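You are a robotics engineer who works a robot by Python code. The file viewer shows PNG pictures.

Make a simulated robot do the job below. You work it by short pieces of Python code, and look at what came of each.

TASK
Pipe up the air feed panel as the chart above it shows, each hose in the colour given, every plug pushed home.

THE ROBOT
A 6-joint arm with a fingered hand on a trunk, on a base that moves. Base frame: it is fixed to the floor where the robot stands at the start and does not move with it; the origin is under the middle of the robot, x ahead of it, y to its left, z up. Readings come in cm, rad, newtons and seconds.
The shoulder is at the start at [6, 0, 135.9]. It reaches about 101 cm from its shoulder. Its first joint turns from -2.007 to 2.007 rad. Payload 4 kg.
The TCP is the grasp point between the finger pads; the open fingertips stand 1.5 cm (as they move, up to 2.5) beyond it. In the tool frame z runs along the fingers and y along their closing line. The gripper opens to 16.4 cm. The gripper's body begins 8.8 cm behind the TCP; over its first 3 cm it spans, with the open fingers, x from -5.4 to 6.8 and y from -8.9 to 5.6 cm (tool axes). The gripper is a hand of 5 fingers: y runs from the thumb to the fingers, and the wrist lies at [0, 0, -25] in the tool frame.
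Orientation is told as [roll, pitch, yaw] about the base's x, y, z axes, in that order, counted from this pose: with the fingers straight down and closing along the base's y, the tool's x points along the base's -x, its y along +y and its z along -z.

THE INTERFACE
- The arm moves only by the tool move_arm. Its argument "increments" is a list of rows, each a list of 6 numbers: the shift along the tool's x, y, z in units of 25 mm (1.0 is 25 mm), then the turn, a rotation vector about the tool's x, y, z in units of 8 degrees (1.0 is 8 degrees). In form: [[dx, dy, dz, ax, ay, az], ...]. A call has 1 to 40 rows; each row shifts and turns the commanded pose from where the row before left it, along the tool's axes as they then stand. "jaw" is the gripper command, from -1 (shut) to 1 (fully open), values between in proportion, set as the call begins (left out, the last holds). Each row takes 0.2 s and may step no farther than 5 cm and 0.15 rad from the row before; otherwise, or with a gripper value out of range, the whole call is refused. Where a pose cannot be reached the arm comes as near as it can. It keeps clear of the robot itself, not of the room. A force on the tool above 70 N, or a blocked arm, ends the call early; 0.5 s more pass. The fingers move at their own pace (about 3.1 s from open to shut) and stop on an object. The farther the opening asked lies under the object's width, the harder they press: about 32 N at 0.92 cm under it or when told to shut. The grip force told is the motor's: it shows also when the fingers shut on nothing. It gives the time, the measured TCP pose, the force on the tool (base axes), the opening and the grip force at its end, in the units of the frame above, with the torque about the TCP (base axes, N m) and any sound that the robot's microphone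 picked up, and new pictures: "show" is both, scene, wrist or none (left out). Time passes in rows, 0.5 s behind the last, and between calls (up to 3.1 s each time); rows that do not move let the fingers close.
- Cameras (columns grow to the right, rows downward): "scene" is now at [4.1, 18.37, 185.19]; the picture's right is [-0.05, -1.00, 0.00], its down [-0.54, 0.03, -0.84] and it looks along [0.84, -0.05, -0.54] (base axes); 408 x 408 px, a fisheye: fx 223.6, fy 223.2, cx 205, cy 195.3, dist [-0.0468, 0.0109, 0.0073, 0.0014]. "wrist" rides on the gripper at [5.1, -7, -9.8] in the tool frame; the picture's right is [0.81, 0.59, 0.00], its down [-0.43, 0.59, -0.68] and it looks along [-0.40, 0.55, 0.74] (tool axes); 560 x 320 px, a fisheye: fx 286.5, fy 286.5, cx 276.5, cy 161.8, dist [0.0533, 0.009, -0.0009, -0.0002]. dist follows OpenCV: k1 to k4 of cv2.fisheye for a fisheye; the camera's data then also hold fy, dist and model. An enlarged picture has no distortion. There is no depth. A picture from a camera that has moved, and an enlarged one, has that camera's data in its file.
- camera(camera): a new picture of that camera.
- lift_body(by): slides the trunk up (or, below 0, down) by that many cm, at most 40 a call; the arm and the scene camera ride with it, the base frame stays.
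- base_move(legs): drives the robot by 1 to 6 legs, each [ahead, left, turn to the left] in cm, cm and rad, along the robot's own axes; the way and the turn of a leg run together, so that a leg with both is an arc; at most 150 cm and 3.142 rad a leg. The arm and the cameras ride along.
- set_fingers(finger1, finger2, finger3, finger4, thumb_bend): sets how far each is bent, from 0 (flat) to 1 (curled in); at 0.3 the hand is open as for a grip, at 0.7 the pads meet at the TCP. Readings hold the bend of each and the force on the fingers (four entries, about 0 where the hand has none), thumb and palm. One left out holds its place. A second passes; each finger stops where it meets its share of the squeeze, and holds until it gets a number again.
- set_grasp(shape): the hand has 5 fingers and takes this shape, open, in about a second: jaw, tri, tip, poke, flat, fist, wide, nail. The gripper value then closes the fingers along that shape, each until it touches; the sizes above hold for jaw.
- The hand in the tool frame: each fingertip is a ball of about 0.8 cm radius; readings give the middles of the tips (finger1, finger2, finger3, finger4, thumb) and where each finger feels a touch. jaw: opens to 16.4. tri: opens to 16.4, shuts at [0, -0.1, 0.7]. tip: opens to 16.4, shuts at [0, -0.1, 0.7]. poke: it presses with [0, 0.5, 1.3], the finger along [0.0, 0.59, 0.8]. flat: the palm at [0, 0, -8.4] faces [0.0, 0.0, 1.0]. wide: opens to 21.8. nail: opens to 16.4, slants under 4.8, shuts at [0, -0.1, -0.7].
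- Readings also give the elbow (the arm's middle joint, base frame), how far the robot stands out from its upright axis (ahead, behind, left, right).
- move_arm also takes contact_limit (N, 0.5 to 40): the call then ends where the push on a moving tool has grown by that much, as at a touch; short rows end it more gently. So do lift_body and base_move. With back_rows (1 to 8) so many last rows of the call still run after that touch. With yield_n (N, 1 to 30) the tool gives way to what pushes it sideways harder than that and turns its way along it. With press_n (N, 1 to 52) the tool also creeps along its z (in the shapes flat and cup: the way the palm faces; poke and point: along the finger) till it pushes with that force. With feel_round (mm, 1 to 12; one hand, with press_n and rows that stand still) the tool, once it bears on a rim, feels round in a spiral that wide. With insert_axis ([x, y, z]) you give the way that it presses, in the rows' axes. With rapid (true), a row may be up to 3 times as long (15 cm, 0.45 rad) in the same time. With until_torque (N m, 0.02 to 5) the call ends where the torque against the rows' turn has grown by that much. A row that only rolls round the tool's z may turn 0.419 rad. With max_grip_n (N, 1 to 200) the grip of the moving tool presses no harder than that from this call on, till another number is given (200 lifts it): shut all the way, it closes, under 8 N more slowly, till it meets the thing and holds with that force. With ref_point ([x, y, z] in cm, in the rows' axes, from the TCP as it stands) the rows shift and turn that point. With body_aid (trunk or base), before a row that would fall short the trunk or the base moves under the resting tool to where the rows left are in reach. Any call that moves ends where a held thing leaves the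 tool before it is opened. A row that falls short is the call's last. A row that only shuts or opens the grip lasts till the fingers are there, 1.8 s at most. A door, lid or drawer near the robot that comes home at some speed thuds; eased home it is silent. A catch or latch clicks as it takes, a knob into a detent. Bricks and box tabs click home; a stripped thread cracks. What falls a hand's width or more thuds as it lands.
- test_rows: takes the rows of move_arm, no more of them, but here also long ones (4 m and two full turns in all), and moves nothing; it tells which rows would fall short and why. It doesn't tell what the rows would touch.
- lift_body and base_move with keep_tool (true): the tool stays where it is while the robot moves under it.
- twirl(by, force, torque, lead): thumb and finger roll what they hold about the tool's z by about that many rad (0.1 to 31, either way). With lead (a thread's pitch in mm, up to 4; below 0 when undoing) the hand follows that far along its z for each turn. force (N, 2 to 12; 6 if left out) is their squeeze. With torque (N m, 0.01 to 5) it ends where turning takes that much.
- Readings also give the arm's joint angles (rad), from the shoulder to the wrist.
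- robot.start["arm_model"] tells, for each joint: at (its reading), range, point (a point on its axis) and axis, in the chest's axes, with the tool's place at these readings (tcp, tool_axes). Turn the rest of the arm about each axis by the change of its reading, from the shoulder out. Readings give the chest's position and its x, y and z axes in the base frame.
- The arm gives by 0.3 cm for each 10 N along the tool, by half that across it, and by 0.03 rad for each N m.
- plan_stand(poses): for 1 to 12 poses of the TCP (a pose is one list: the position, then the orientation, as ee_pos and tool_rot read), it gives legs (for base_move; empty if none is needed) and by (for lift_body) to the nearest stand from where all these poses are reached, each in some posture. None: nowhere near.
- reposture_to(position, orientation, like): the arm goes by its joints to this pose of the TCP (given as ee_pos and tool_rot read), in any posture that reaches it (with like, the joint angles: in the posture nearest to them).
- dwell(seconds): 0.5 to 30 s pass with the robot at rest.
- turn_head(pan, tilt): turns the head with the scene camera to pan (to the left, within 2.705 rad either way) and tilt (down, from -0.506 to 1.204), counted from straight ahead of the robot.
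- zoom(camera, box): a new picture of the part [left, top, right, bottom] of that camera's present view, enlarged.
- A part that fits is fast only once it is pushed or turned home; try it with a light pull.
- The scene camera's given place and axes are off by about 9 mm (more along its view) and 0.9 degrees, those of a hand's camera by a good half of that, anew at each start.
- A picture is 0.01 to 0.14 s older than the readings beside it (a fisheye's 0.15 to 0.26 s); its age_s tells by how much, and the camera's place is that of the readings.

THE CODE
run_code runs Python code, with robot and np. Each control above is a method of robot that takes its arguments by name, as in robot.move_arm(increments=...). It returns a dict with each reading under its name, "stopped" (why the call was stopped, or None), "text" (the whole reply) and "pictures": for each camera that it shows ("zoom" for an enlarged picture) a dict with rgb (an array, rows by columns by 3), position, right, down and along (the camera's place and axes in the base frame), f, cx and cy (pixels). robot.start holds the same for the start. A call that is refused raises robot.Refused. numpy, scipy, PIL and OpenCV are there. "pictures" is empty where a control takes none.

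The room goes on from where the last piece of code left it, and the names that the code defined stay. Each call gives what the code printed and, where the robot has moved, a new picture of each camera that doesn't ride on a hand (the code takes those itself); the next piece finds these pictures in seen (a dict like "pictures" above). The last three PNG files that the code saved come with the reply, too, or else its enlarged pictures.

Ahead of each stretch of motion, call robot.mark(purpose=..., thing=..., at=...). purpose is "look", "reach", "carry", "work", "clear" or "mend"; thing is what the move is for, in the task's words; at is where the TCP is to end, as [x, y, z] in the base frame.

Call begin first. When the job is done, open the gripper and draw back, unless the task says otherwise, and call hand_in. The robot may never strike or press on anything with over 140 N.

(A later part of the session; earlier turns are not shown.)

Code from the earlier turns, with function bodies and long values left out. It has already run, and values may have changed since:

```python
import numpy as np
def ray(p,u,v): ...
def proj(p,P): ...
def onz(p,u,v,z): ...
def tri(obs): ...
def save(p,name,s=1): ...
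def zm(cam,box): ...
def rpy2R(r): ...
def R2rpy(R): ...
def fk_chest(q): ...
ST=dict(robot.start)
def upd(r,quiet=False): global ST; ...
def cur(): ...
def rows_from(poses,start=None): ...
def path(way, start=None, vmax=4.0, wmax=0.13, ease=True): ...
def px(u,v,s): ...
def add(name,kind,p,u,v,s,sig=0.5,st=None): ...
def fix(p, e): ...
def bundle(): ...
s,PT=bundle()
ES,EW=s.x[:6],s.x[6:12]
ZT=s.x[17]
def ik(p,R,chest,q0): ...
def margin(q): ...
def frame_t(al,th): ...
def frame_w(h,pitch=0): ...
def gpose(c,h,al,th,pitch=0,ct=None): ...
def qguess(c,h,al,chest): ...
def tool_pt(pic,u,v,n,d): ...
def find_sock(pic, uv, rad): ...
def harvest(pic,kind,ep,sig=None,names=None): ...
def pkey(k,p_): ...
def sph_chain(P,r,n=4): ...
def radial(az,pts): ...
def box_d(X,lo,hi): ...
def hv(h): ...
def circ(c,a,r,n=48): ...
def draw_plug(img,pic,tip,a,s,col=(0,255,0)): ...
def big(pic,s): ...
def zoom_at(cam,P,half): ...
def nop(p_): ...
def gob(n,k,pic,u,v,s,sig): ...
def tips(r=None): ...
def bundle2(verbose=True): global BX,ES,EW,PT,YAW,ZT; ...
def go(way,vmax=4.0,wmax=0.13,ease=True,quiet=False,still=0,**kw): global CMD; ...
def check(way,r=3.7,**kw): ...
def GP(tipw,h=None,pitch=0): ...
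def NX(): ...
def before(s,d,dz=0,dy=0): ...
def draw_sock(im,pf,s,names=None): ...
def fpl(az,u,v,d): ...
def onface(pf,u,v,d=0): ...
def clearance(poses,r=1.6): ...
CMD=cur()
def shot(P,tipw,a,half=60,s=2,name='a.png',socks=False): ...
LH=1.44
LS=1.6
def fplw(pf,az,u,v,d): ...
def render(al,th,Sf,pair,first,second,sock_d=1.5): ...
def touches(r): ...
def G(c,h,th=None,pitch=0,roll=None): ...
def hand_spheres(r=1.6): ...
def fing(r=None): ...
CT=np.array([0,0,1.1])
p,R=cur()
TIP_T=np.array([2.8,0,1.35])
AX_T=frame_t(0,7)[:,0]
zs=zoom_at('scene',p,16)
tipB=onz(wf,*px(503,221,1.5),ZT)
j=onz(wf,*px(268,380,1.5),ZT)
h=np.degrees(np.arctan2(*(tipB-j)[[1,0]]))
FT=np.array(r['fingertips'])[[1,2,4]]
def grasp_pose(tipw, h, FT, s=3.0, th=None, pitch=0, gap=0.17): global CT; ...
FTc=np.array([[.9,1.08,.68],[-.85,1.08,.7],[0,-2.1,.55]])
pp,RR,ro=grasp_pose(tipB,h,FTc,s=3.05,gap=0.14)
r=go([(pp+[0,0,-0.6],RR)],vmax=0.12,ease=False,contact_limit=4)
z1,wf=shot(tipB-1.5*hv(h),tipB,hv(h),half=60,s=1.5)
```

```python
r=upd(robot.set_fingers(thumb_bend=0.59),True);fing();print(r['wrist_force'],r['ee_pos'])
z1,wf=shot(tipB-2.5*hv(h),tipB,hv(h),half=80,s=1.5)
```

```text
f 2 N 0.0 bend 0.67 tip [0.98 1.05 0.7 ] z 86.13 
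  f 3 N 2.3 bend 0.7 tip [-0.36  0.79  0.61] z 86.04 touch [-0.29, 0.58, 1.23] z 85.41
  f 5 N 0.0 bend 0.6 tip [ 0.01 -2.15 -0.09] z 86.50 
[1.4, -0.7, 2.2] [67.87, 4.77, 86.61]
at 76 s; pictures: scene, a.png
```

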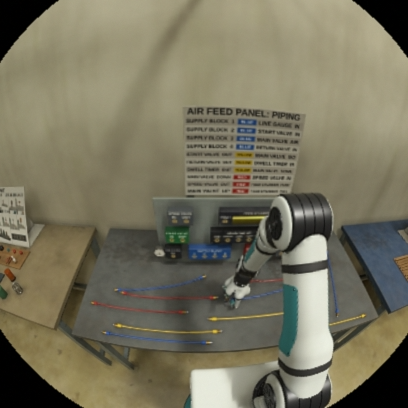

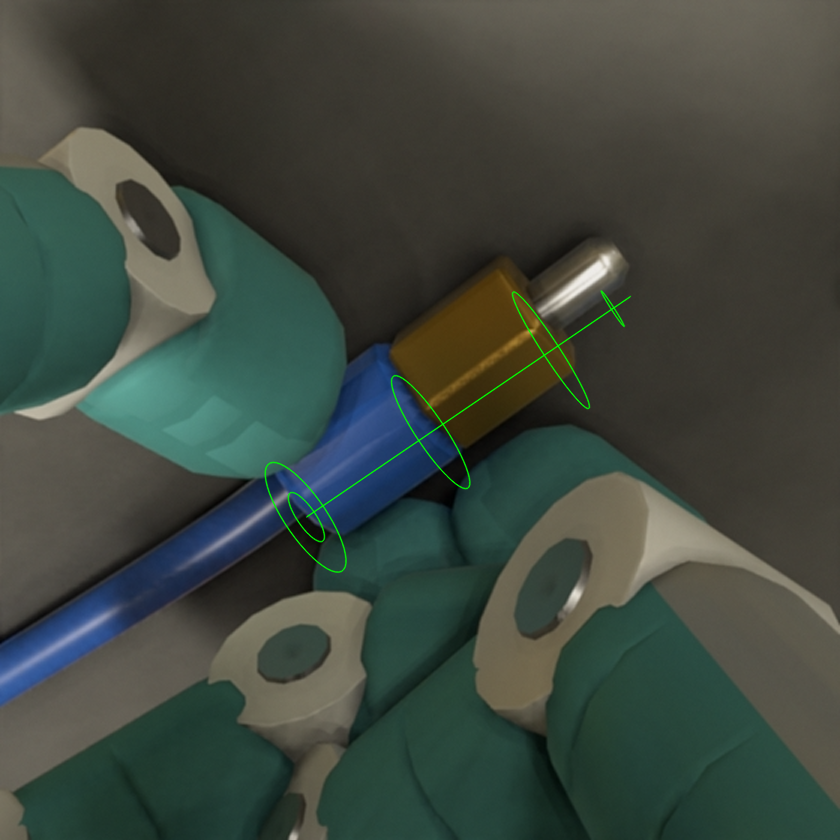

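```python
AL=252;TH=5;ROLL=0;CT=np.array([0,0,0.9]);IDX=(0,2,3)
def hand_spheres(r=1.6):
    S=[];k=np.clip((r-1.5)/2.2,0,1.3)
    for az,nm in((-18,'f1'),(126,'f3'),(198,'f4')):
        c=radial(az,[(4.55,-9.2),(4.2+2.0*k,-4.3),(2.75+2.25*k,-1.25),(r,0.9-.1*k)])
        S+=[(*s_,nm) for s_ in sph_chain(c[:2],1.0)+sph_chain(c[1:3],.9)+sph_chain(c[2:],.75)]
    S+=[(*s_,'th') for s_ in sph_chain(radial(270,[(4.55,-9.2),(2.76,-4.7),(-.4,-3.7),(-2.8,-4.1)]),1.05)]
    S+=[(*s_,'f2') for s_ in sph_chain(radial(54,[(4.55,-9.2),(3.7,-4.2),(.9,-2.3),(-1.2,-2.1)]),.95)]
    for az in range(0,360,15):
        S+=[(radial(az,[(5.1,z)])[0],.4,'body') for z in(-9.0,-11,-13)]
    for az in range(0,360,30): S+=[(radial(az,[(3.5,z)])[0],1.2,'wrist') for z in(-15,-18,-22,-26)]
    S.append((np.array([5.1,-6.9,-11.])-1.0*np.array([-.4,.55,.74]),1.7,'cam'))
    return np.array([s_[0] for s_ in S]),np.array([s_[1] for s_ in S]),[s_[2] for s_ in S]
F0=frame_t(AL,0)   # columns: along pin, tool z, lateral (left)
def fing(r=None):
    r=r or ST;t=touches(r) or [None]*5;pp=np.array(r['ee_pos']);RR=rpy2R(r['tool_rot'])
    for i in IDX:
        X=np.array(r['fingertips'][i])
        print('  f',i+1,'N',r['finger forces'][i],'bend',r['bend'][i],'u,z,v',np.round(X@F0,2),'Z %.2f'%(pp+RR@X)[2],'' if not t[i] else 'touch %s Z %.2f'%(np.round(np.array(t[i])@F0,2),(pp+RR@t[i])[2]))
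h=-67;tipB=np.array([81.5,14.5,ZT]);c0=tipB-3*hv(h)
robot.mark(purpose='mend',thing='blue hose plug',at=list(G(c0,h)[0]))
way=[(CMD[0]+[0,0,3.5],CMD[1]),G(c0+[-1.5,0,4],h)];check(way,r=2.8)
print(clearance([G(c0,h)],2.4))
r=go(way,vmax=3)
r=upd(robot.set_fingers(finger1=0.6,finger2=0.58,finger3=0.6,finger4=0.6,thumb_bend=0.58),True);print(r['bend'])
r=upd(robot.set_fingers(thumb_bend=1.0),True);print(r['bend'])
r=upd(robot.set_fingers(finger2=1.0,finger1=0.625,finger3=0.635,finger4=0.635),True);print(r['bend'],r['fingertips']);fing()
z1,wf=shot(c0,tipB,hv(h),half=70,s=1.5)
```

```text
15 rows {'table': (1.41, 'f4', 0), 'panel': (4.93, 'f4', 14), 'blocks': (1.53, 'f4', 14), 'barrel': (8.95, 'wrist', 11)} every row is in reach

{'table': (-0.23, 'f3', 0), 'panel': (3.79, 'f4', 0), 'blocks': (0.53, 'f4', 0), 'barrel': (10.03, 'wrist', 0)}
t 79.7 stop: None pos [78.88, 17.54, 90.35] rot [-0.084, -0.023, 0.089] F [-0.3, -0.5, -0.4] T [-0.01, 0.0, 0.01] w 5.54 gf 0.1 q [-0.321, 0.88, 0.0, 1.51, -0.127, 0.75, -1.239]
   err [ 0.083  0.206 -0.301] ff [0.0, 0.0] []
[0.75, 0.57, 0.6, 0.62, 0.57]
[0.6, 0.57, 0.6, 0.6, 1.0]
[0.62, 0.84, 0.63, 0.63, 1.0] [[2.31, -0.72, 0.69], [-0.59, -0.7, -2.01], [-1.25, 1.8, 0.52], [-2.1, -0.68, 0.66], [0.01, 2.86, -4.08]]
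  f 1 N 0.1 bend 0.62 u,z,v [-0.03  0.69 -2.42] Z 89.63 
  f 3 N 0.0 bend 0.63 u,z,v [-1.33  0.52  1.75] Z 89.67 
  f 4 N 0.0 bend 0.63 u,z,v [1.3  0.66 1.79] Z 89.76
at 83 s; pictures: scene, a.png
```

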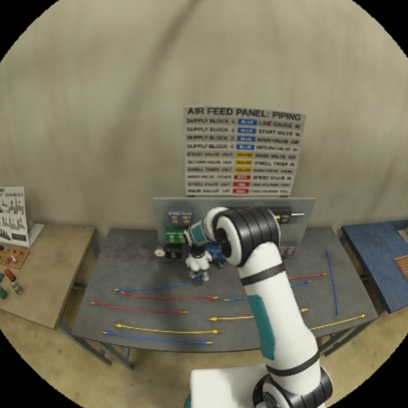

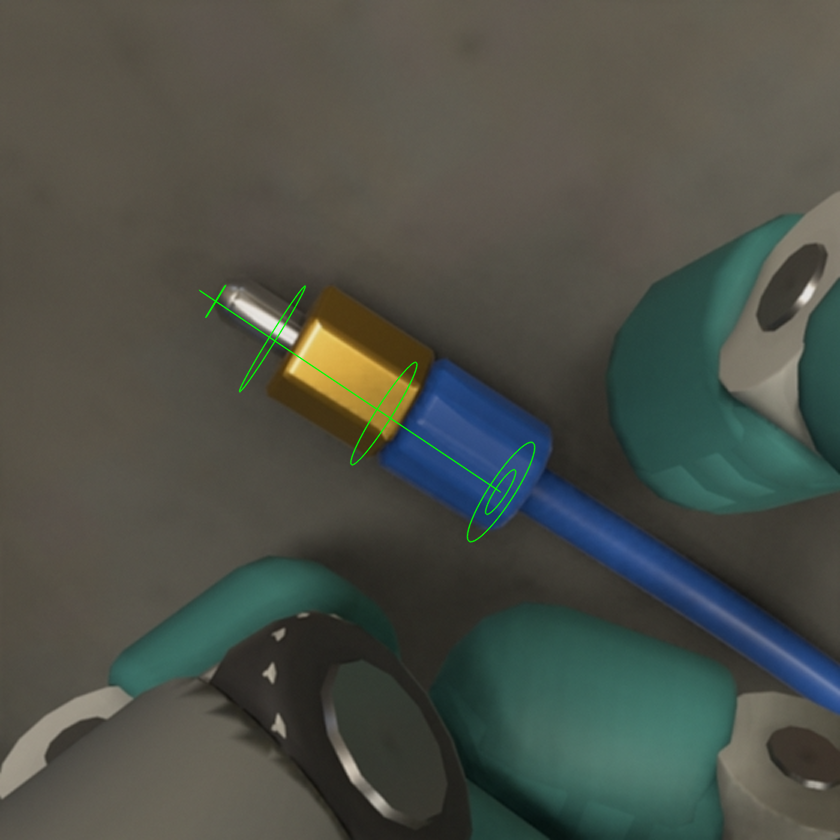

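```python
tipB=onz(wf,*px(223,289,1.5),ZT);rear=onz(wf,*px(524,492,1.5),ZT);h=np.degrees(np.arctan2(*(tipB-rear)[[1,0]]));print(tipB,h,np.linalg.norm(tipB-rear))
TH=4;CT=F0@np.array([0,0.9,-0.15])
def gpose3(tipw,h,s=2.95,ztip=85.98,th=None,pitch=0,roll=0):
    pp,RR=G(tipw-s*hv(h),h,th,pitch,roll);T=pp+np.array([[0,.7,-2.0],[-1.2,.7,1.6]])@F0.T@RR.T
    return pp+[0,0,ztip-T[:,2].min()],RR
pp,RR=gpose3(tipB,h,roll=1)
print((pp+np.array(ST['fingertips'])[list(IDX)]@RR.T)[:,2])
r=go([(pp+[0,0,2],RR),(pp+[0,0,0.45],RR)],vmax=1.5);e=cur()[0]-CMD[0]
r=go([(pp-e*[1,1,0.3],RR)],vmax=0.3,ease=False,still=1);fing()
r=upd(robot.set_fingers(finger1=0.675,finger3=0.675,finger4=0.675));fing()
z1,wf=shot(tipB-2*hv(h),tipB,hv(h),half=60,s=1.5)
```

```text
[81.264 14.621 85.754] -67.04817575622644 3.957693883429003
[86.001 86.153 86.197]
t 84.6 stop: None pos [80.07, 17.46, 86.76] rot [-0.065, -0.034, 0.085] F [-0.1, 0.5, -0.4] T [0.0, -0.01, -0.01] w 5.1 gf 0.1 q [-0.309, 0.972, 0.0, 1.443, -0.106, 0.709, -1.262]
   err [-0.143  0.013 -0.424] ff [0.1, 0.1] []
t 85.7 stop: None pos [80.26, 17.48, 86.67] rot [-0.062, -0.037, 0.088] F [0.2, 1.6, 4.9] T [0.1, -0.03, 0.01] w 5.13 gf 2.2 q [-0.307, 0.979, 0.0, 1.435, -0.105, 0.709, -1.265]
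   err [-0.096  0.045 -0.191] ff [0.1, 4.8] []
  f 1 N 0.1 bend 0.62 u,z,v [ 0.07  0.67 -2.41] Z 85.97 
  f 3 N 4.8 bend 0.64 u,z,v [-1.26  0.68  1.62] Z 85.93 touch [-1.54  1.62  1.22] Z 84.97
  f 4 N 0.1 bend 0.63 u,z,v [1.3  0.66 1.79] Z 86.13 
t 87.0 stop: None pos [80.33, 17.68, 86.67] rot [-0.062, -0.035, 0.088] F [-0.7, 2.3, 5.0] T [0.1, -0.01, 0.03] w 4.79 gf 5.5 q [-0.307, 0.977, 0.0, 1.435, -0.103, 0.707, -1.267]
  f 1 N 2.7 bend 0.67 u,z,v [-0.02  0.59 -1.45] Z 86.06 touch [-0.09  0.7  -0.78] Z 85.95
  f 3 N 8.0 bend 0.67 u,z,v [-0.73  0.81  1.07] Z 85.83 touch [-0.9   1.46  0.61] Z 85.16
  f 4 N 0.4 bend 0.66 u,z,v [0.96 0.73 1.14] Z 86.02 touch [0.93 0.86 0.46] Z 85.88
at 87 s; pictures: scene, a.png
```

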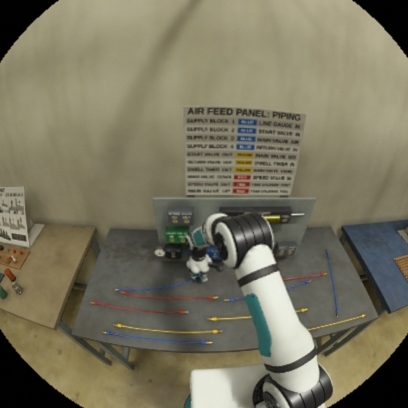

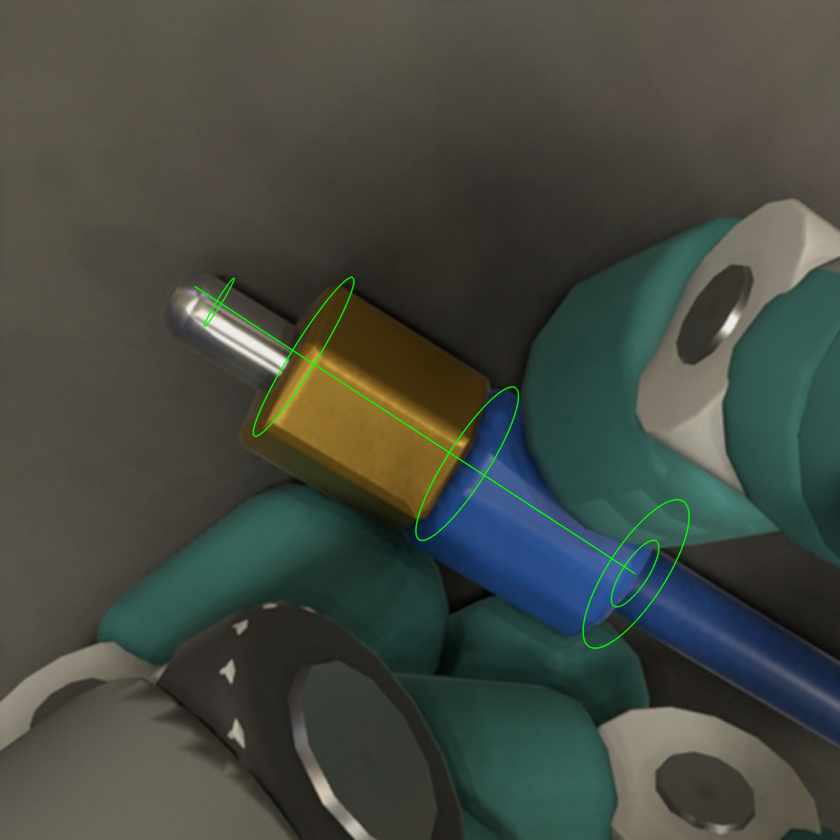

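```python
r=upd(robot.set_fingers(finger1=0.685,finger4=0.69));fing()
robot.mark(purpose='carry',thing='blue hose plug',at=[82,29.7,95])
r=go([(CMD[0]+[-0.3,0,2.2],CMD[1])],vmax=0.7,still=1);fing()
p,R=cur();TIP_T=F0@np.array([3.05,1.1,-0.1]);AX_T=frame_t(AL,4)[:,0]
z1,wf=shot(p+R@(TIP_T-2*AX_T),p+R@TIP_T,R@AX_T,half=60,s=1.5)
```

```text
t 88.3 stop: None pos [80.36, 17.71, 86.65] rot [-0.063, -0.035, 0.085] F [0.4, 1.4, 4.5] T [0.03, -0.04, -0.03] w 5.14 gf 3.6 q [-0.309, 0.979, 0.0, 1.433, -0.105, 0.712, -1.264]
  f 1 N 1.1 bend 0.65 u,z,v [ 0.28  0.73 -1.78] Z 85.92 touch [ 0.24  0.87 -1.15] Z 85.78
  f 3 N 5.8 bend 0.69 u,z,v [-0.46  0.81  0.82] Z 85.82 touch [-0.44  1.39  0.48] Z 85.24
  f 4 N 0.0 bend 0.67 u,z,v [0.96 0.65 0.91] Z 86.08 
t 89.9 stop: None pos [79.91, 17.38, 88.86] rot [-0.064, -0.033, 0.085] F [0.0, -0.2, -0.7] T [0.01, 0.02, -0.01] w 4.79 gf 0.0 q [-0.309, 0.927, 0.0, 1.47, -0.105, 0.728, -1.265]
   err [-0.146 -0.055 -0.201] ff [0.0, 0.0] []
  f 1 N 0.0 bend 0.68 u,z,v [ 0.01  0.66 -1.19] Z 88.19 
  f 3 N 0.0 bend 0.69 u,z,v [-0.39  0.9   0.66] Z 87.94 
  f 4 N 0.0 bend 0.68 u,z,v [0.89 0.7  0.71] Z 88.23
at 90 s; pictures: scene, a.png
```

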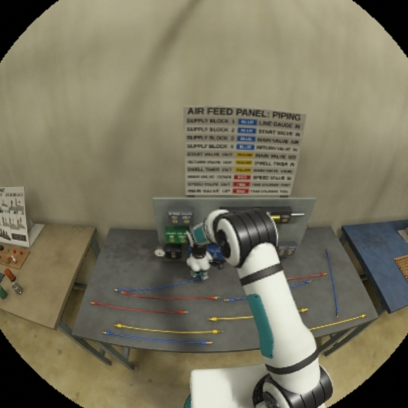

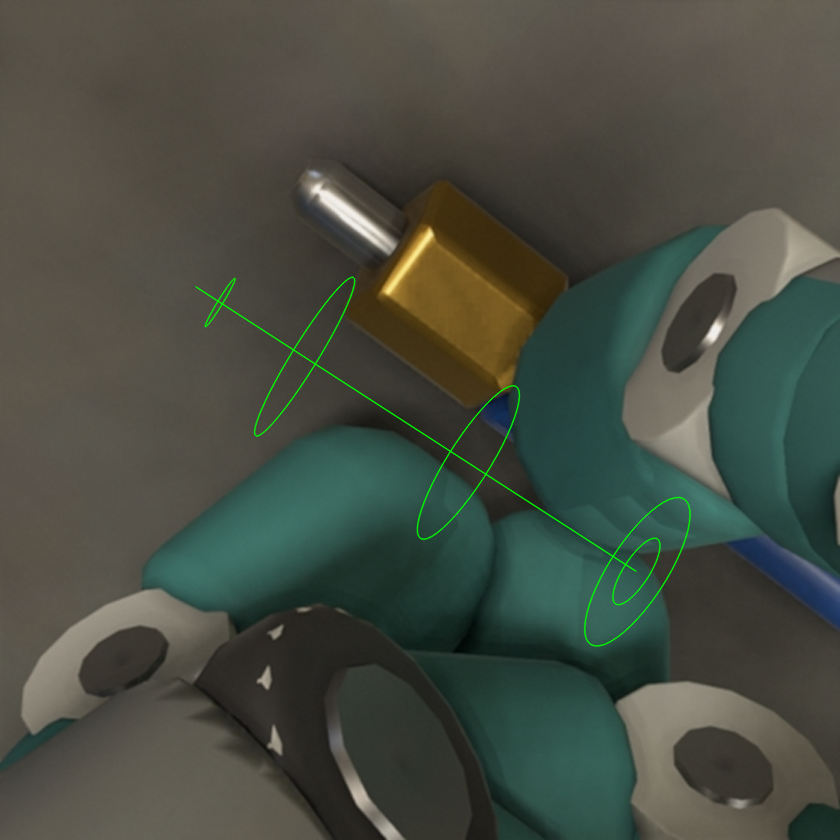

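```python
AL=90;TH=13;ROLL=0;IDX=(0,1,2,3);F0=frame_t(AL,0);CT=np.array([0,1.85,0.75])
HS=dict(pair=3.3,side=11.75)
def hand_spheres(r=None):
    S=[]
    def fg(az,nm,r):
        k=np.clip((r-1.5)/2.2,0,1.0)
        if r>9: pts=[(4.55,-9.2),(8.0,-5.6),(10.2,-3.0),(11.75,-1.05)]
        else: pts=[(4.55,-9.2),(4.2+1.9*k,-4.3),(2.75+2.25*k,-1.25),(r,0.95-.1*k)]
        c=radial(az,pts);return [(*s_,nm) for s_ in sph_chain(c[:2],1.0)+sph_chain(c[1:3],.9)+sph_chain(c[2:],.8)]
    pr,sd=r if isinstance(r,tuple) else (HS['pair'],HS['side'])
    S+=fg(54,'f2',pr)+fg(126,'f3',pr)+fg(-18,'f1',sd)+fg(198,'f4',sd)
    S+=[(*s_,'th') for s_ in sph_chain(radial(270,[(4.55,-9.2),(2.76,-4.7),(-.4,-3.7),(-2.8,-4.1)]),1.05)]
    for az in range(0,360,15):
        S+=[(radial(az,[(5.1,z)])[0],.4,'body') for z in(-9.0,-11,-13)]
    for az in range(0,360,30): S+=[(radial(az,[(3.5,z)])[0],1.2,'wrist') for z in(-15,-18,-22,-26)]
    S.append((np.array([5.1,-6.9,-11.])-1.0*np.array([-.4,.55,.74]),1.7,'cam'))
    return np.array([s_[0] for s_ in S]),np.array([s_[1] for s_ in S]),[s_[2] for s_ in S]
h=94;tipB=np.array([67.1,8.0,ZT]);c0=tipB-2.75*hv(h)
robot.mark(purpose='mend',thing='blue hose plug',at=list(G(c0,h)[0]))
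way=[(CMD[0]+[-2,-1,2.5],CMD[1]),G(c0+[0,0,4],h)];check(way,r=(2.5,2.5))
r=go(way,vmax=3)
r=upd(robot.set_fingers(finger1=0.0,finger4=0.0,finger2=0.58,finger3=0.58),True);print(r['bend'])
r=upd(robot.dwell(seconds=1.0),True);print(r['bend']);fing()
z1,wf=shot(c0,tipB,hv(h),half=70,s=1.5)
```

```text
7 rows {'table': (3.06, 'f1', 6), 'panel': (4.89, 'f4', 0), 'blocks': (1.49, 'f4', 0), 'barrel': (8.64, 'wrist', 2)} every row is in reach

t 91.8 stop: None pos [67.27, 3.34, 89.8] rot [0.229, 0.007, 0.072] F [-0.2, 0.4, 0.3] T [0.02, -0.02, -0.04] w 4.79 gf 0.1 q [0.056, 0.661, 0.0, 2.0, 0.442, 0.559, -2.079]
   err [-0.159  0.05  -0.269] ff [0.0, 0.0] []
[0.4, 0.62, 0.58, 0.39, 1.0]
[0.09, 0.57, 0.57, 0.11, 1.0]
  f 1 N 0.0 bend 0.09 u,z,v [-3.58 -0.79 10.88] Z 89.85 
  f 2 N 0.1 bend 0.57 u,z,v [2.8  0.68 1.96] Z 89.79 
  f 3 N 0.0 bend 0.57 u,z,v [ 2.83  0.74 -2.  ] Z 89.71 
  f 4 N 0.1 bend 0.11 u,z,v [ -3.47  -0.7  -10.88] Z 89.63
at 94 s; pictures: scene, a.png
```

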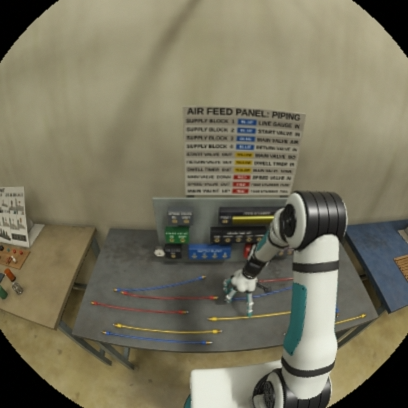

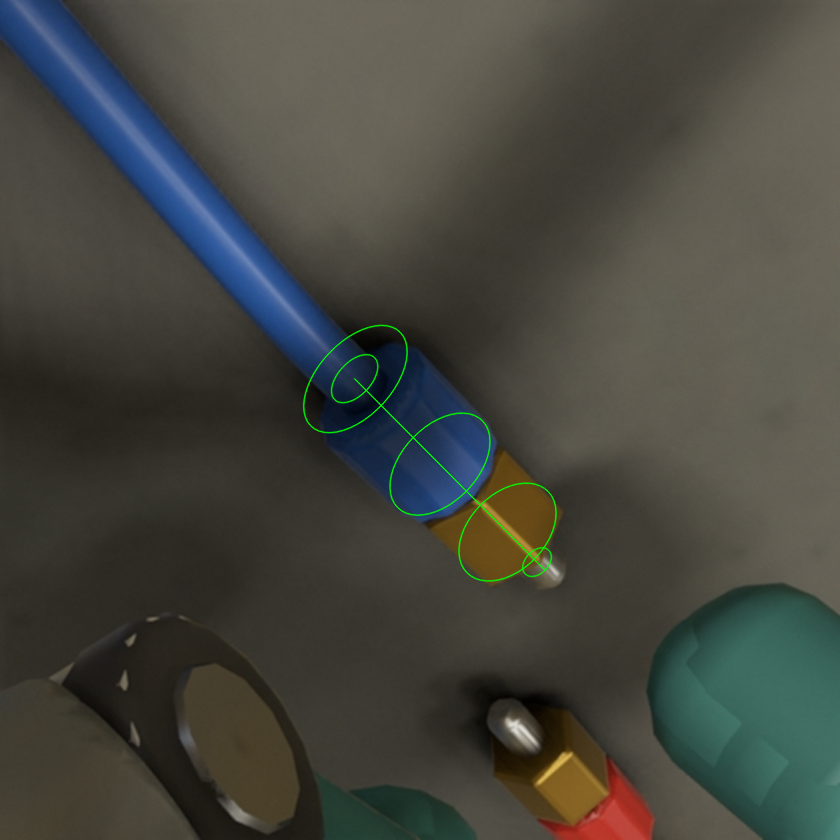

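```python
tipB=onz(wf,*px(556,581,1.5),ZT);rear=onz(wf,*px(366,394,1.5),ZT);h=np.degrees(np.arctan2(*(tipB-rear)[[1,0]]));print(tipB,h,np.linalg.norm(tipB-rear))
h=93.5
def pick_pose(rear,h,zmid=86.1,th=None,pitch=0,roll=0,s=1.2):
    # first contact of the pair (u=1.85,z=.75) s ahead of the sleeve's rear face, tip middles at zmid
    c=rear+s*hv(h);c[2]=zmid
    return G(c,h,th,pitch,roll)
pp,RR=pick_pose(rear,h)
r=go([(pp+[0,0,0.8],RR)],vmax=1.5,still=1);e=cur()[0]-CMD[0]
r=go([(pp-e,RR)],vmax=0.5,ease=False,still=1);fing();print(cur()[0]-pp)
```

```text
[67.079  8.266 85.754] 94.47216006073019 3.9505712743742145
t 95.1 stop: None pos [67.21, 3.72, 86.99] rot [0.226, 0.007, 0.064] F [-0.4, 0.1, 0.5] T [0.01, -0.02, 0.0] w 11.71 gf 0.1 q [0.049, 0.731, 0.0, 1.981, 0.476, 0.511, -2.105]
   err [-0.224  0.162 -0.225] ff [0.0, 0.0] []
t 95.8 stop: None pos [67.55, 3.48, 86.36] rot [0.226, 0.009, 0.064] F [0.2, 0.0, 0.2] T [0.02, 0.01, -0.01] w 11.71 gf 0.0 q [0.052, 0.749, 0.0, 1.967, 0.476, 0.51, -2.11]
   err [-0.108  0.084 -0.279] ff [0.1, 0.1] []
  f 1 N 0.0 bend 0.01 u,z,v [-3.54 -1.1  11.19] Z 86.74 
  f 2 N 0.1 bend 0.57 u,z,v [2.8  0.68 1.96] Z 86.34 
  f 3 N 0.1 bend 0.57 u,z,v [ 2.83  0.74 -2.  ] Z 86.25 
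  f 4 N 0.0 bend 0.01 u,z,v [ -3.56  -1.14 -11.12] Z 86.57 
[ 0.116 -0.078 -0.055]
at 96 s; pictures: scene
```

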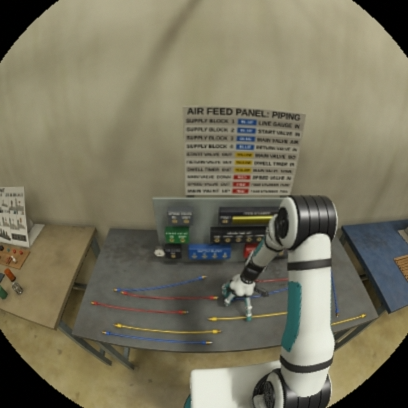

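```python
r=upd(robot.set_fingers(finger2=0.695,finger3=0.695));fing()
robot.mark(purpose='carry',thing='blue hose plug',at=[82,6.2,95])
r=go([(CMD[0]+[0,0,2.6],CMD[1])],vmax=1.0,still=1);fing()
p,R=cur();AX_T=frame_t(AL,13)[:,0];TIP_T=np.array([0,0.9,1.15])+2.75*AX_T
z1,wf=shot(p+R@(TIP_T-2*AX_T),p+R@TIP_T,R@AX_T,half=60,s=1.5)
```

```text
t 97.1 stop: None pos [67.6, 3.64, 86.59] rot [0.231, 0.007, 0.064] F [0.1, 3.2, 9.4] T [0.2, 0.02, -0.03] w 11.71 gf 7.9 q [0.052, 0.744, 0.0, 1.967, 0.483, 0.513, -2.115]
  f 1 N 0.1 bend 0.01 u,z,v [-3.54 -1.1  11.19] Z 86.93 
  f 2 N 7.8 bend 0.63 u,z,v [1.38 1.11 1.2 ] Z 85.83 touch [1.29 1.3  0.96] Z 85.63
  f 3 N 8.5 bend 0.63 u,z,v [ 1.43  1.07 -1.19] Z 85.87 touch [ 1.24  1.4  -1.03] Z 85.50
  f 4 N 0.0 bend 0.01 u,z,v [ -3.56  -1.14 -11.12] Z 86.81 
t 98.4 stop: None pos [67.47, 3.42, 89.03] rot [0.226, 0.009, 0.065] F [0.1, -0.8, -0.4] T [-0.03, -0.01, -0.02] w 11.71 gf 5.1 q [0.052, 0.688, 0.0, 1.984, 0.443, 0.546, -2.07]
   err [-0.188  0.024 -0.209] ff [5.6, 5.6] []
  f 1 N 0.1 bend 0.01 u,z,v [-3.54 -1.1  11.19] Z 89.41 
  f 2 N 5.6 bend 0.64 u,z,v [1.17 1.08 1.15] Z 88.25 touch [1.23 1.2  0.6 ] Z 88.14
  f 3 N 5.6 bend 0.63 u,z,v [ 1.23  1.06 -1.26] Z 88.26 touch [ 1.21  1.21 -0.76] Z 88.12
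  f 4 N 0.0 bend 0.01 u,z,v [ -3.56  -1.14 -11.12] Z 89.24
at 98 s; pictures: scene, a.png
```

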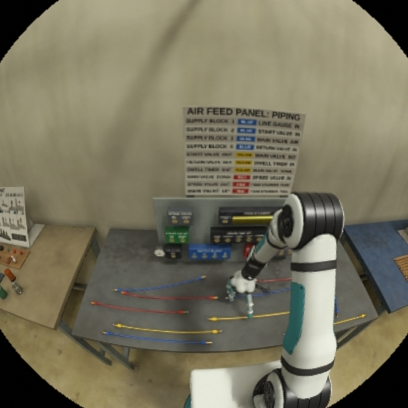

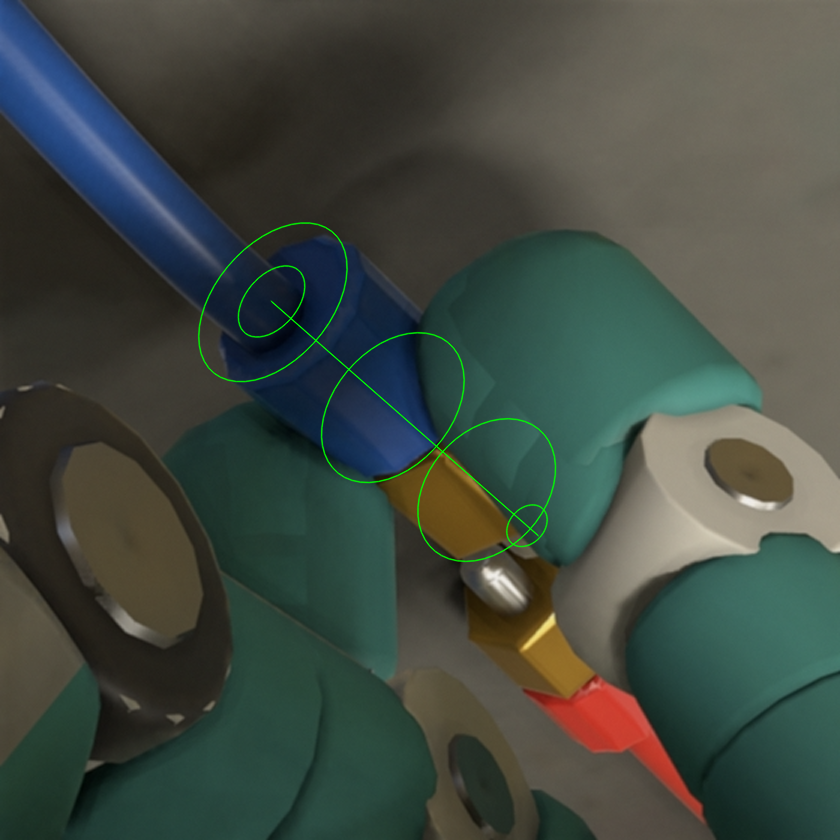

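```python
r=upd(robot.set_fingers(finger1=0.685,finger4=0.685),True);print(r['bend'])
r=go([(CMD[0]+[0.5,0,2.5],CMD[1])],vmax=0.6,still=1);fing()
p,R=cur()
z1,wf=shot(p+R@(TIP_T-1*AX_T),p+R@TIP_T,R@AX_T,half=70,s=1.5)
zs=zoom_at('scene',p+R@TIP_T,16);save(zs,'b.png',1.5)
```

```text
[0.43, 0.64, 0.64, 0.43, 1.0]
t 101.4 stop: None pos [68.18, 3.45, 91.45] rot [0.226, 0.009, 0.065] F [-0.4, -0.4, -0.1] T [-0.02, 0.05, -0.02] w 7.03 gf 5.4 q [0.054, 0.635, 0.0, 1.979, 0.408, 0.599, -2.03]
   err [ 0.022  0.054 -0.289] ff [5.4, 4.8] []
  f 1 N 0.1 bend 0.47 u,z,v [-1.66  1.31  5.13] Z 89.85 
  f 2 N 5.4 bend 0.64 u,z,v [1.08 1.08 0.96] Z 90.65 touch [1.04 1.22 0.63] Z 90.50
  f 3 N 4.8 bend 0.64 u,z,v [ 0.86  1.18 -1.3 ] Z 90.48 touch [ 0.85  1.35 -0.81] Z 90.32
  f 4 N 0.0 bend 0.48 u,z,v [-1.55  1.39 -4.73] Z 89.71
at 101 s; pictures: scene, a.png, b.png
```

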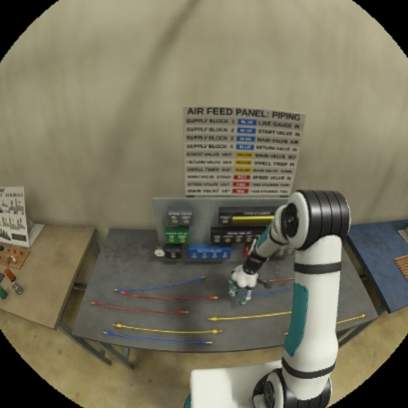

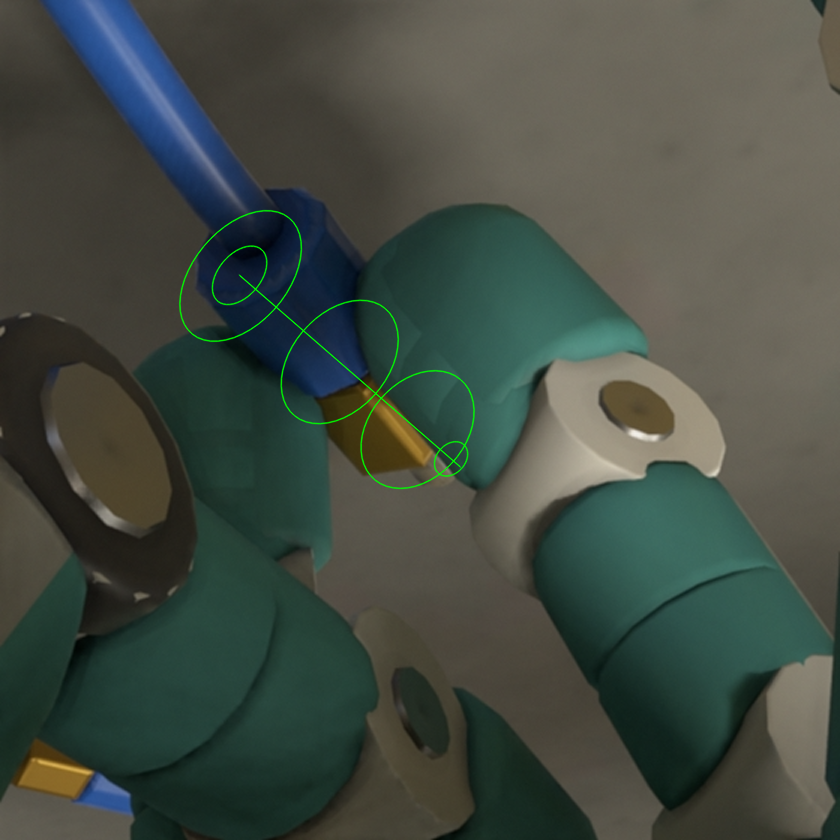

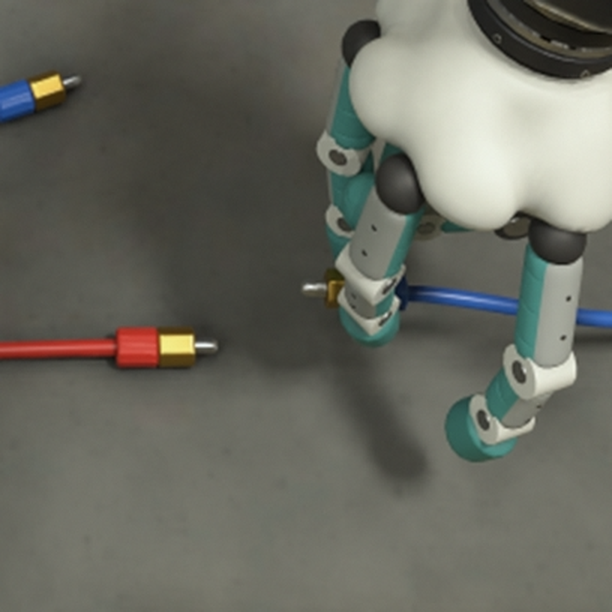

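```python
r=upd(robot.set_fingers(finger1=0.685,finger4=0.685),True);fing()
p,R=cur()
z1,wf=shot(p+R@(TIP_T-1*AX_T),p+R@TIP_T,R@AX_T,half=70,s=1.5)
zs=zoom_at('scene',p+R@TIP_T,16);save(zs,'b.png',1.5)
```

```text
f 1 N 0.0 bend 0.62 u,z,v [-0.77  1.01  2.06] Z 90.31 
  f 2 N 4.1 bend 0.65 u,z,v [0.97 0.98 1.06] Z 90.72 touch [0.72 1.3  0.45] Z 90.35
  f 3 N 4.4 bend 0.65 u,z,v [ 0.55  1.11 -1.16] Z 90.48 touch [ 0.55  1.32 -0.68] Z 90.28
  f 4 N 0.1 bend 0.62 u,z,v [-0.76  0.89 -2.02] Z 90.39
at 103 s; pictures: scene, a.png, b.png
```

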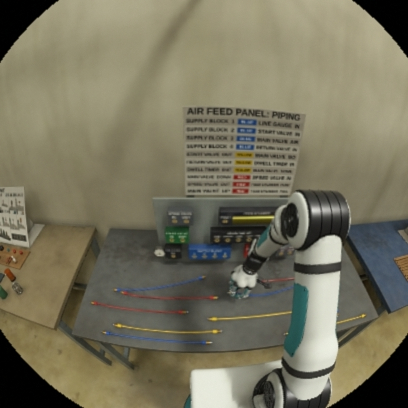

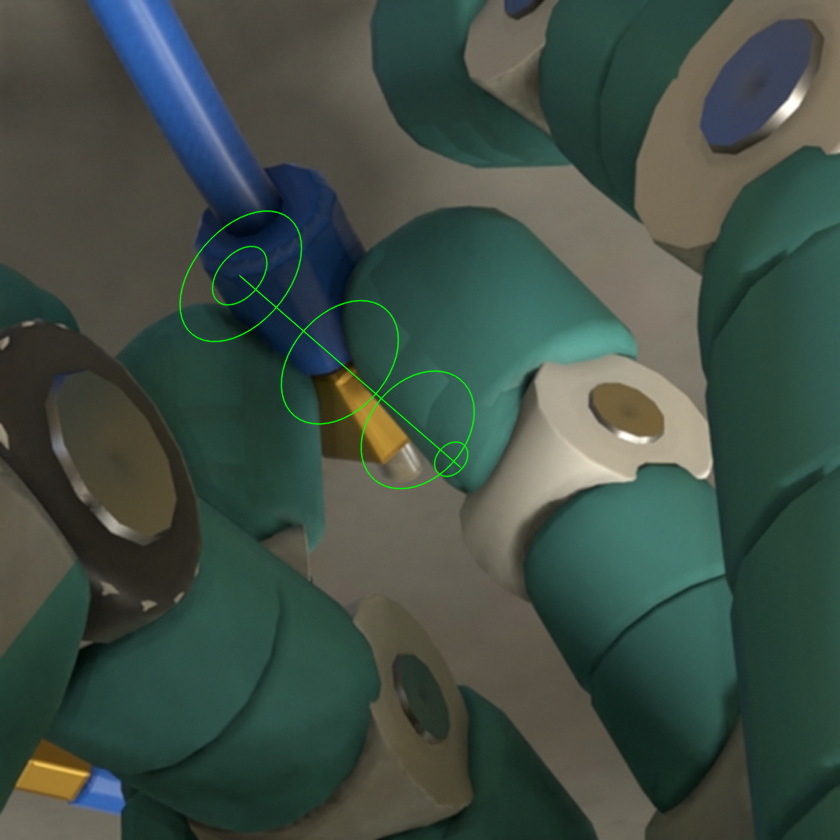

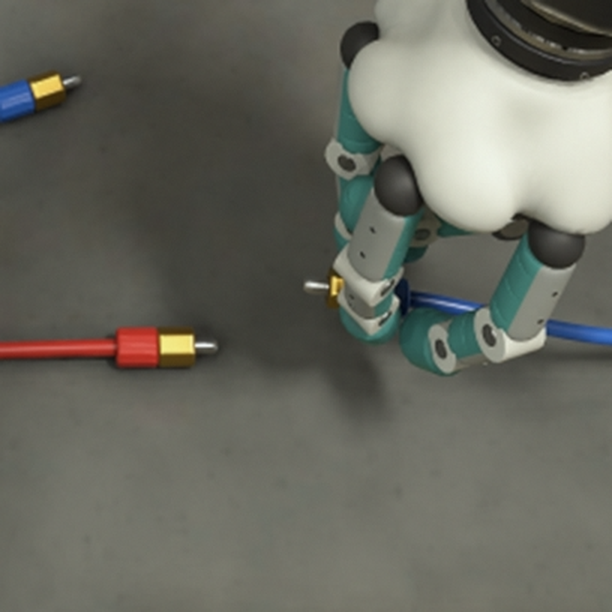

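```python
r=upd(robot.set_fingers(finger1=0.69,finger4=0.69),True);fing();print(r['clock'])
p,R=cur()
z1,wf=shot(p+R@(TIP_T-1*AX_T),p+R@TIP_T,R@AX_T,half=70,s=1.5)
zs=zoom_at('scene',p+R@TIP_T,16);save(zs,'b.png',1.5)
```

```text
f 1 N 0.1 bend 0.72 u,z,v [-0.18  0.37  0.39] Z 91.06 
  f 2 N 0.1 bend 0.66 u,z,v [1.18 0.91 0.6 ] Z 90.84 
  f 3 N 0.0 bend 0.66 u,z,v [ 0.67  1.12 -0.64] Z 90.51 
  f 4 N 0.0 bend 0.68 u,z,v [-0.6   0.71 -1.  ] Z 90.62 
103.8
at 104 s; pictures: scene, a.png, b.png
```

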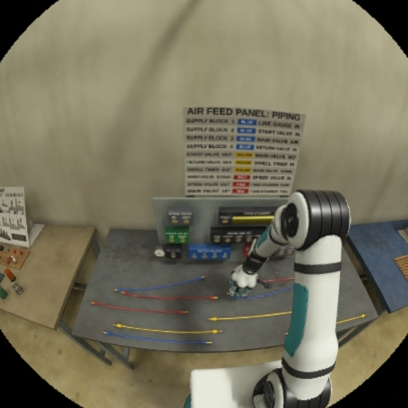

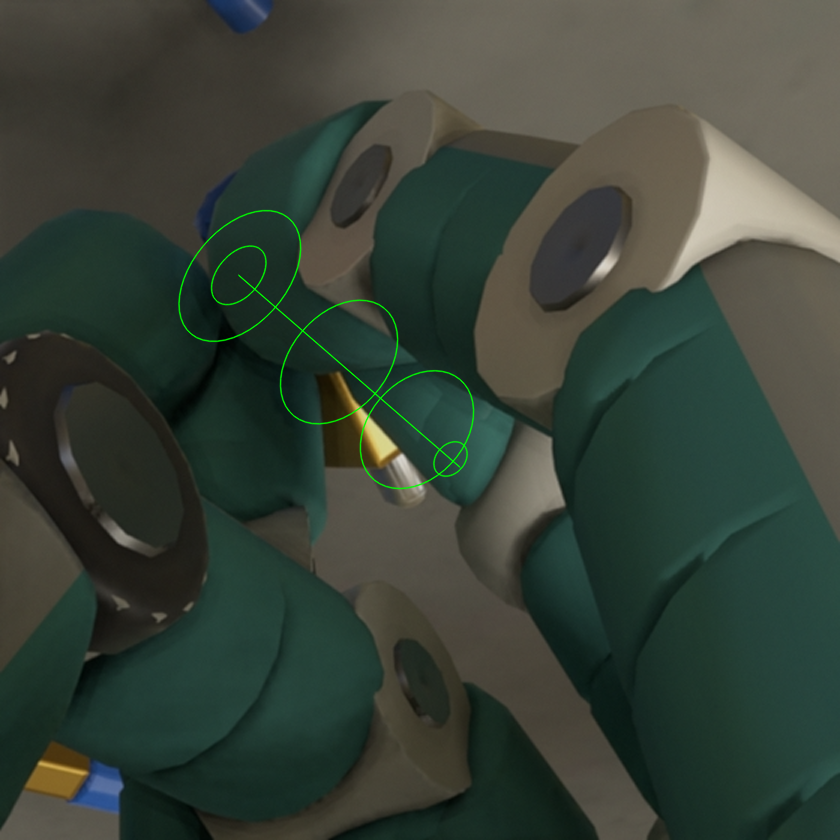

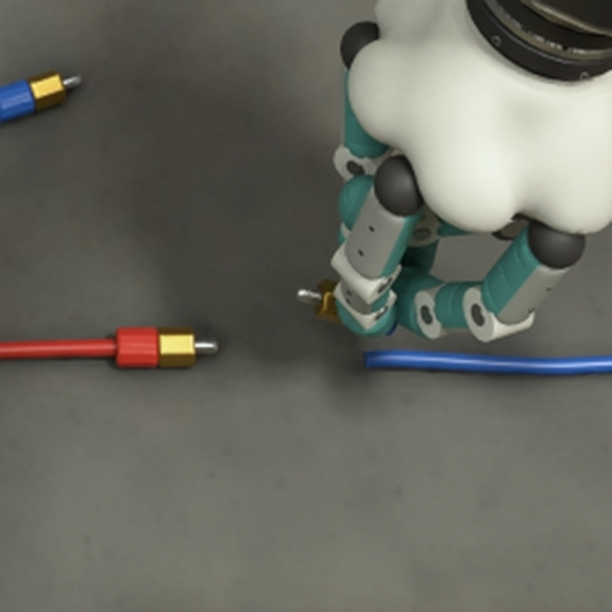

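```python
print(ST['stopped'],[l for l in ST['text'].split('\n') if 'heard' in l])
zs=zoom_at('scene',p+R@TIP_T,22);save(zs,'b.png',1.5)
w=robot.camera(camera='wrist')['pictures']['wrist'];save(w,'a.png',1.5)
```

```text
None []
at 104 s; pictures: b.png, a.png
```

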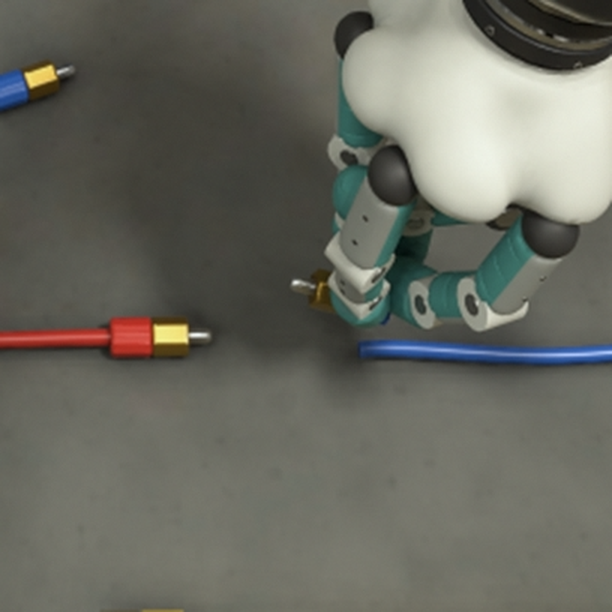

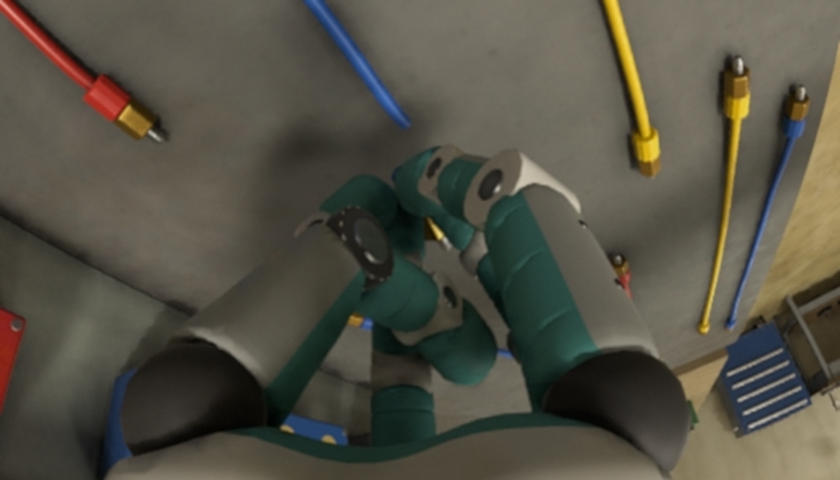

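```python
robot.mark(purpose='mend',thing='blue hose plug',at=[67.3,3.5,90])
r=upd(robot.set_fingers(finger1=0.0,finger4=0.0,finger2=0.58,finger3=0.58),True);print(r['bend'],[l for l in ST['text'].split('\n') if 'heard' in l])
r=upd(robot.dwell(seconds=1.0),True);print(r['bend'])
zs=zoom_at('scene',p+R@TIP_T,22);save(zs,'b.png',1.5)
z1,wf=shot(c0,tipB,hv(h),half=70,s=1.5)
```

```text
[0.42, 0.57, 0.56, 0.39, 1.0] []
[0.16, 0.57, 0.57, 0.17, 1.0]
at 106 s; pictures: scene, b.png, a.png
```

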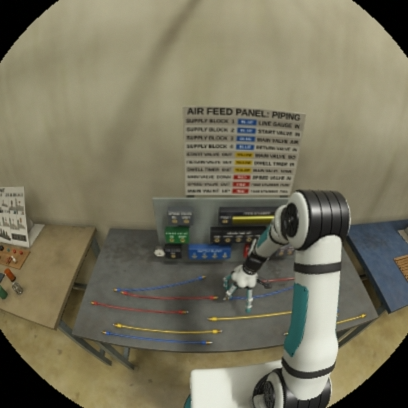

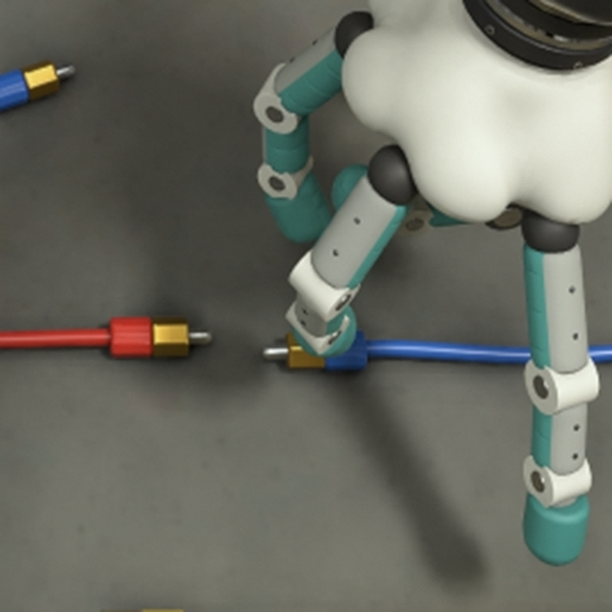

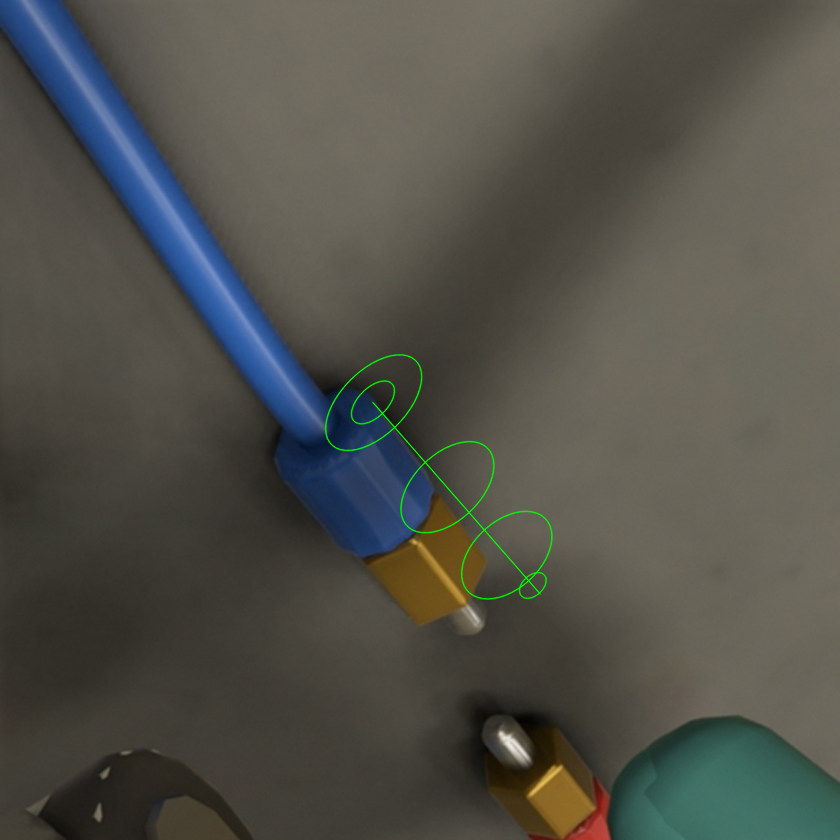

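```python
LP=0.97;RP=0.23;LT=LP+LH+LS
tipB=onz(wf,*px(470,622,1.5),ZT);rear=onz(wf,*px(322,432,1.5),ZT);h=np.degrees(np.arctan2(*(tipB-rear)[[1,0]]));print(tipB,h,np.linalg.norm(tipB-rear))
OFF=cur()[0]-CMD[0];print('off',OFF)
def descend(pp,RR):
    # two steps, the second corrected by what the first fell short
    go([(pp-OFF+[0,0,0.9],RR)],vmax=2.0,quiet=True,still=1);e=cur()[0]-CMD[0]
    r=go([(pp-e,RR)],vmax=0.5,ease=False,quiet=True);print('left',cur()[0]-pp,'F',r['wrist_force'],'Z',tips()[:4,2])
def pre_pose(s,d=1.2,th=13,tip_t=None,yaw=0):
    R=frame_w(np.degrees(YAW)+yaw)@frame_t(AL,th).T
    tip_t=np.array([0,1.05,1.28])+2.95*frame_t(AL,11)[:,0] if tip_t is None else tip_t
    return PT[s]-d*NX()-R@tip_t,R
pp,RR=pick_pose(rear,h,s=1.0)
pe=pre_pose('S4');pe=(pe[0]-OFF,pe[1])
way=[(pp+[0,0.6,2.0],RR),G([66.5,15,92.5],62),G([75,12,95],18),pe]
ps=path(way,(pp,RR),vmax=4.5,wmax=0.17);print(len(ps),clearance(ps,(1.6,11.75)))
print(clearance([pre_pose('S4',-0.97,20)],(1.6,11.75)),clearance([pre_pose('S4',0,13)],(1.6,11.75)))
```

```text
[68.07   8.125 85.754] 89.09305559386354 3.797193986453253
off [ 0.012  0.054 -0.279]
12 {'table': (1.79, 'f2', 0), 'panel': (5.46, 'f2', 11), 'blocks': (2.06, 'f2', 11), 'barrel': (4.26, 'wrist', 11)}
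{'table': (7.72, 'f2', 0), 'panel': (3.98, 'f2', 0), 'blocks': (0.58, 'f2', 0), 'barrel': (4.69, 'wrist', 0)} {'table': (8.06, 'f2', 0), 'panel': (4.25, 'f2', 0), 'blocks': (0.85, 'f2', 0), 'barrel': (3.2, 'wrist', 0)}
at 106 s; pictures: none, as the robot has not moved
```

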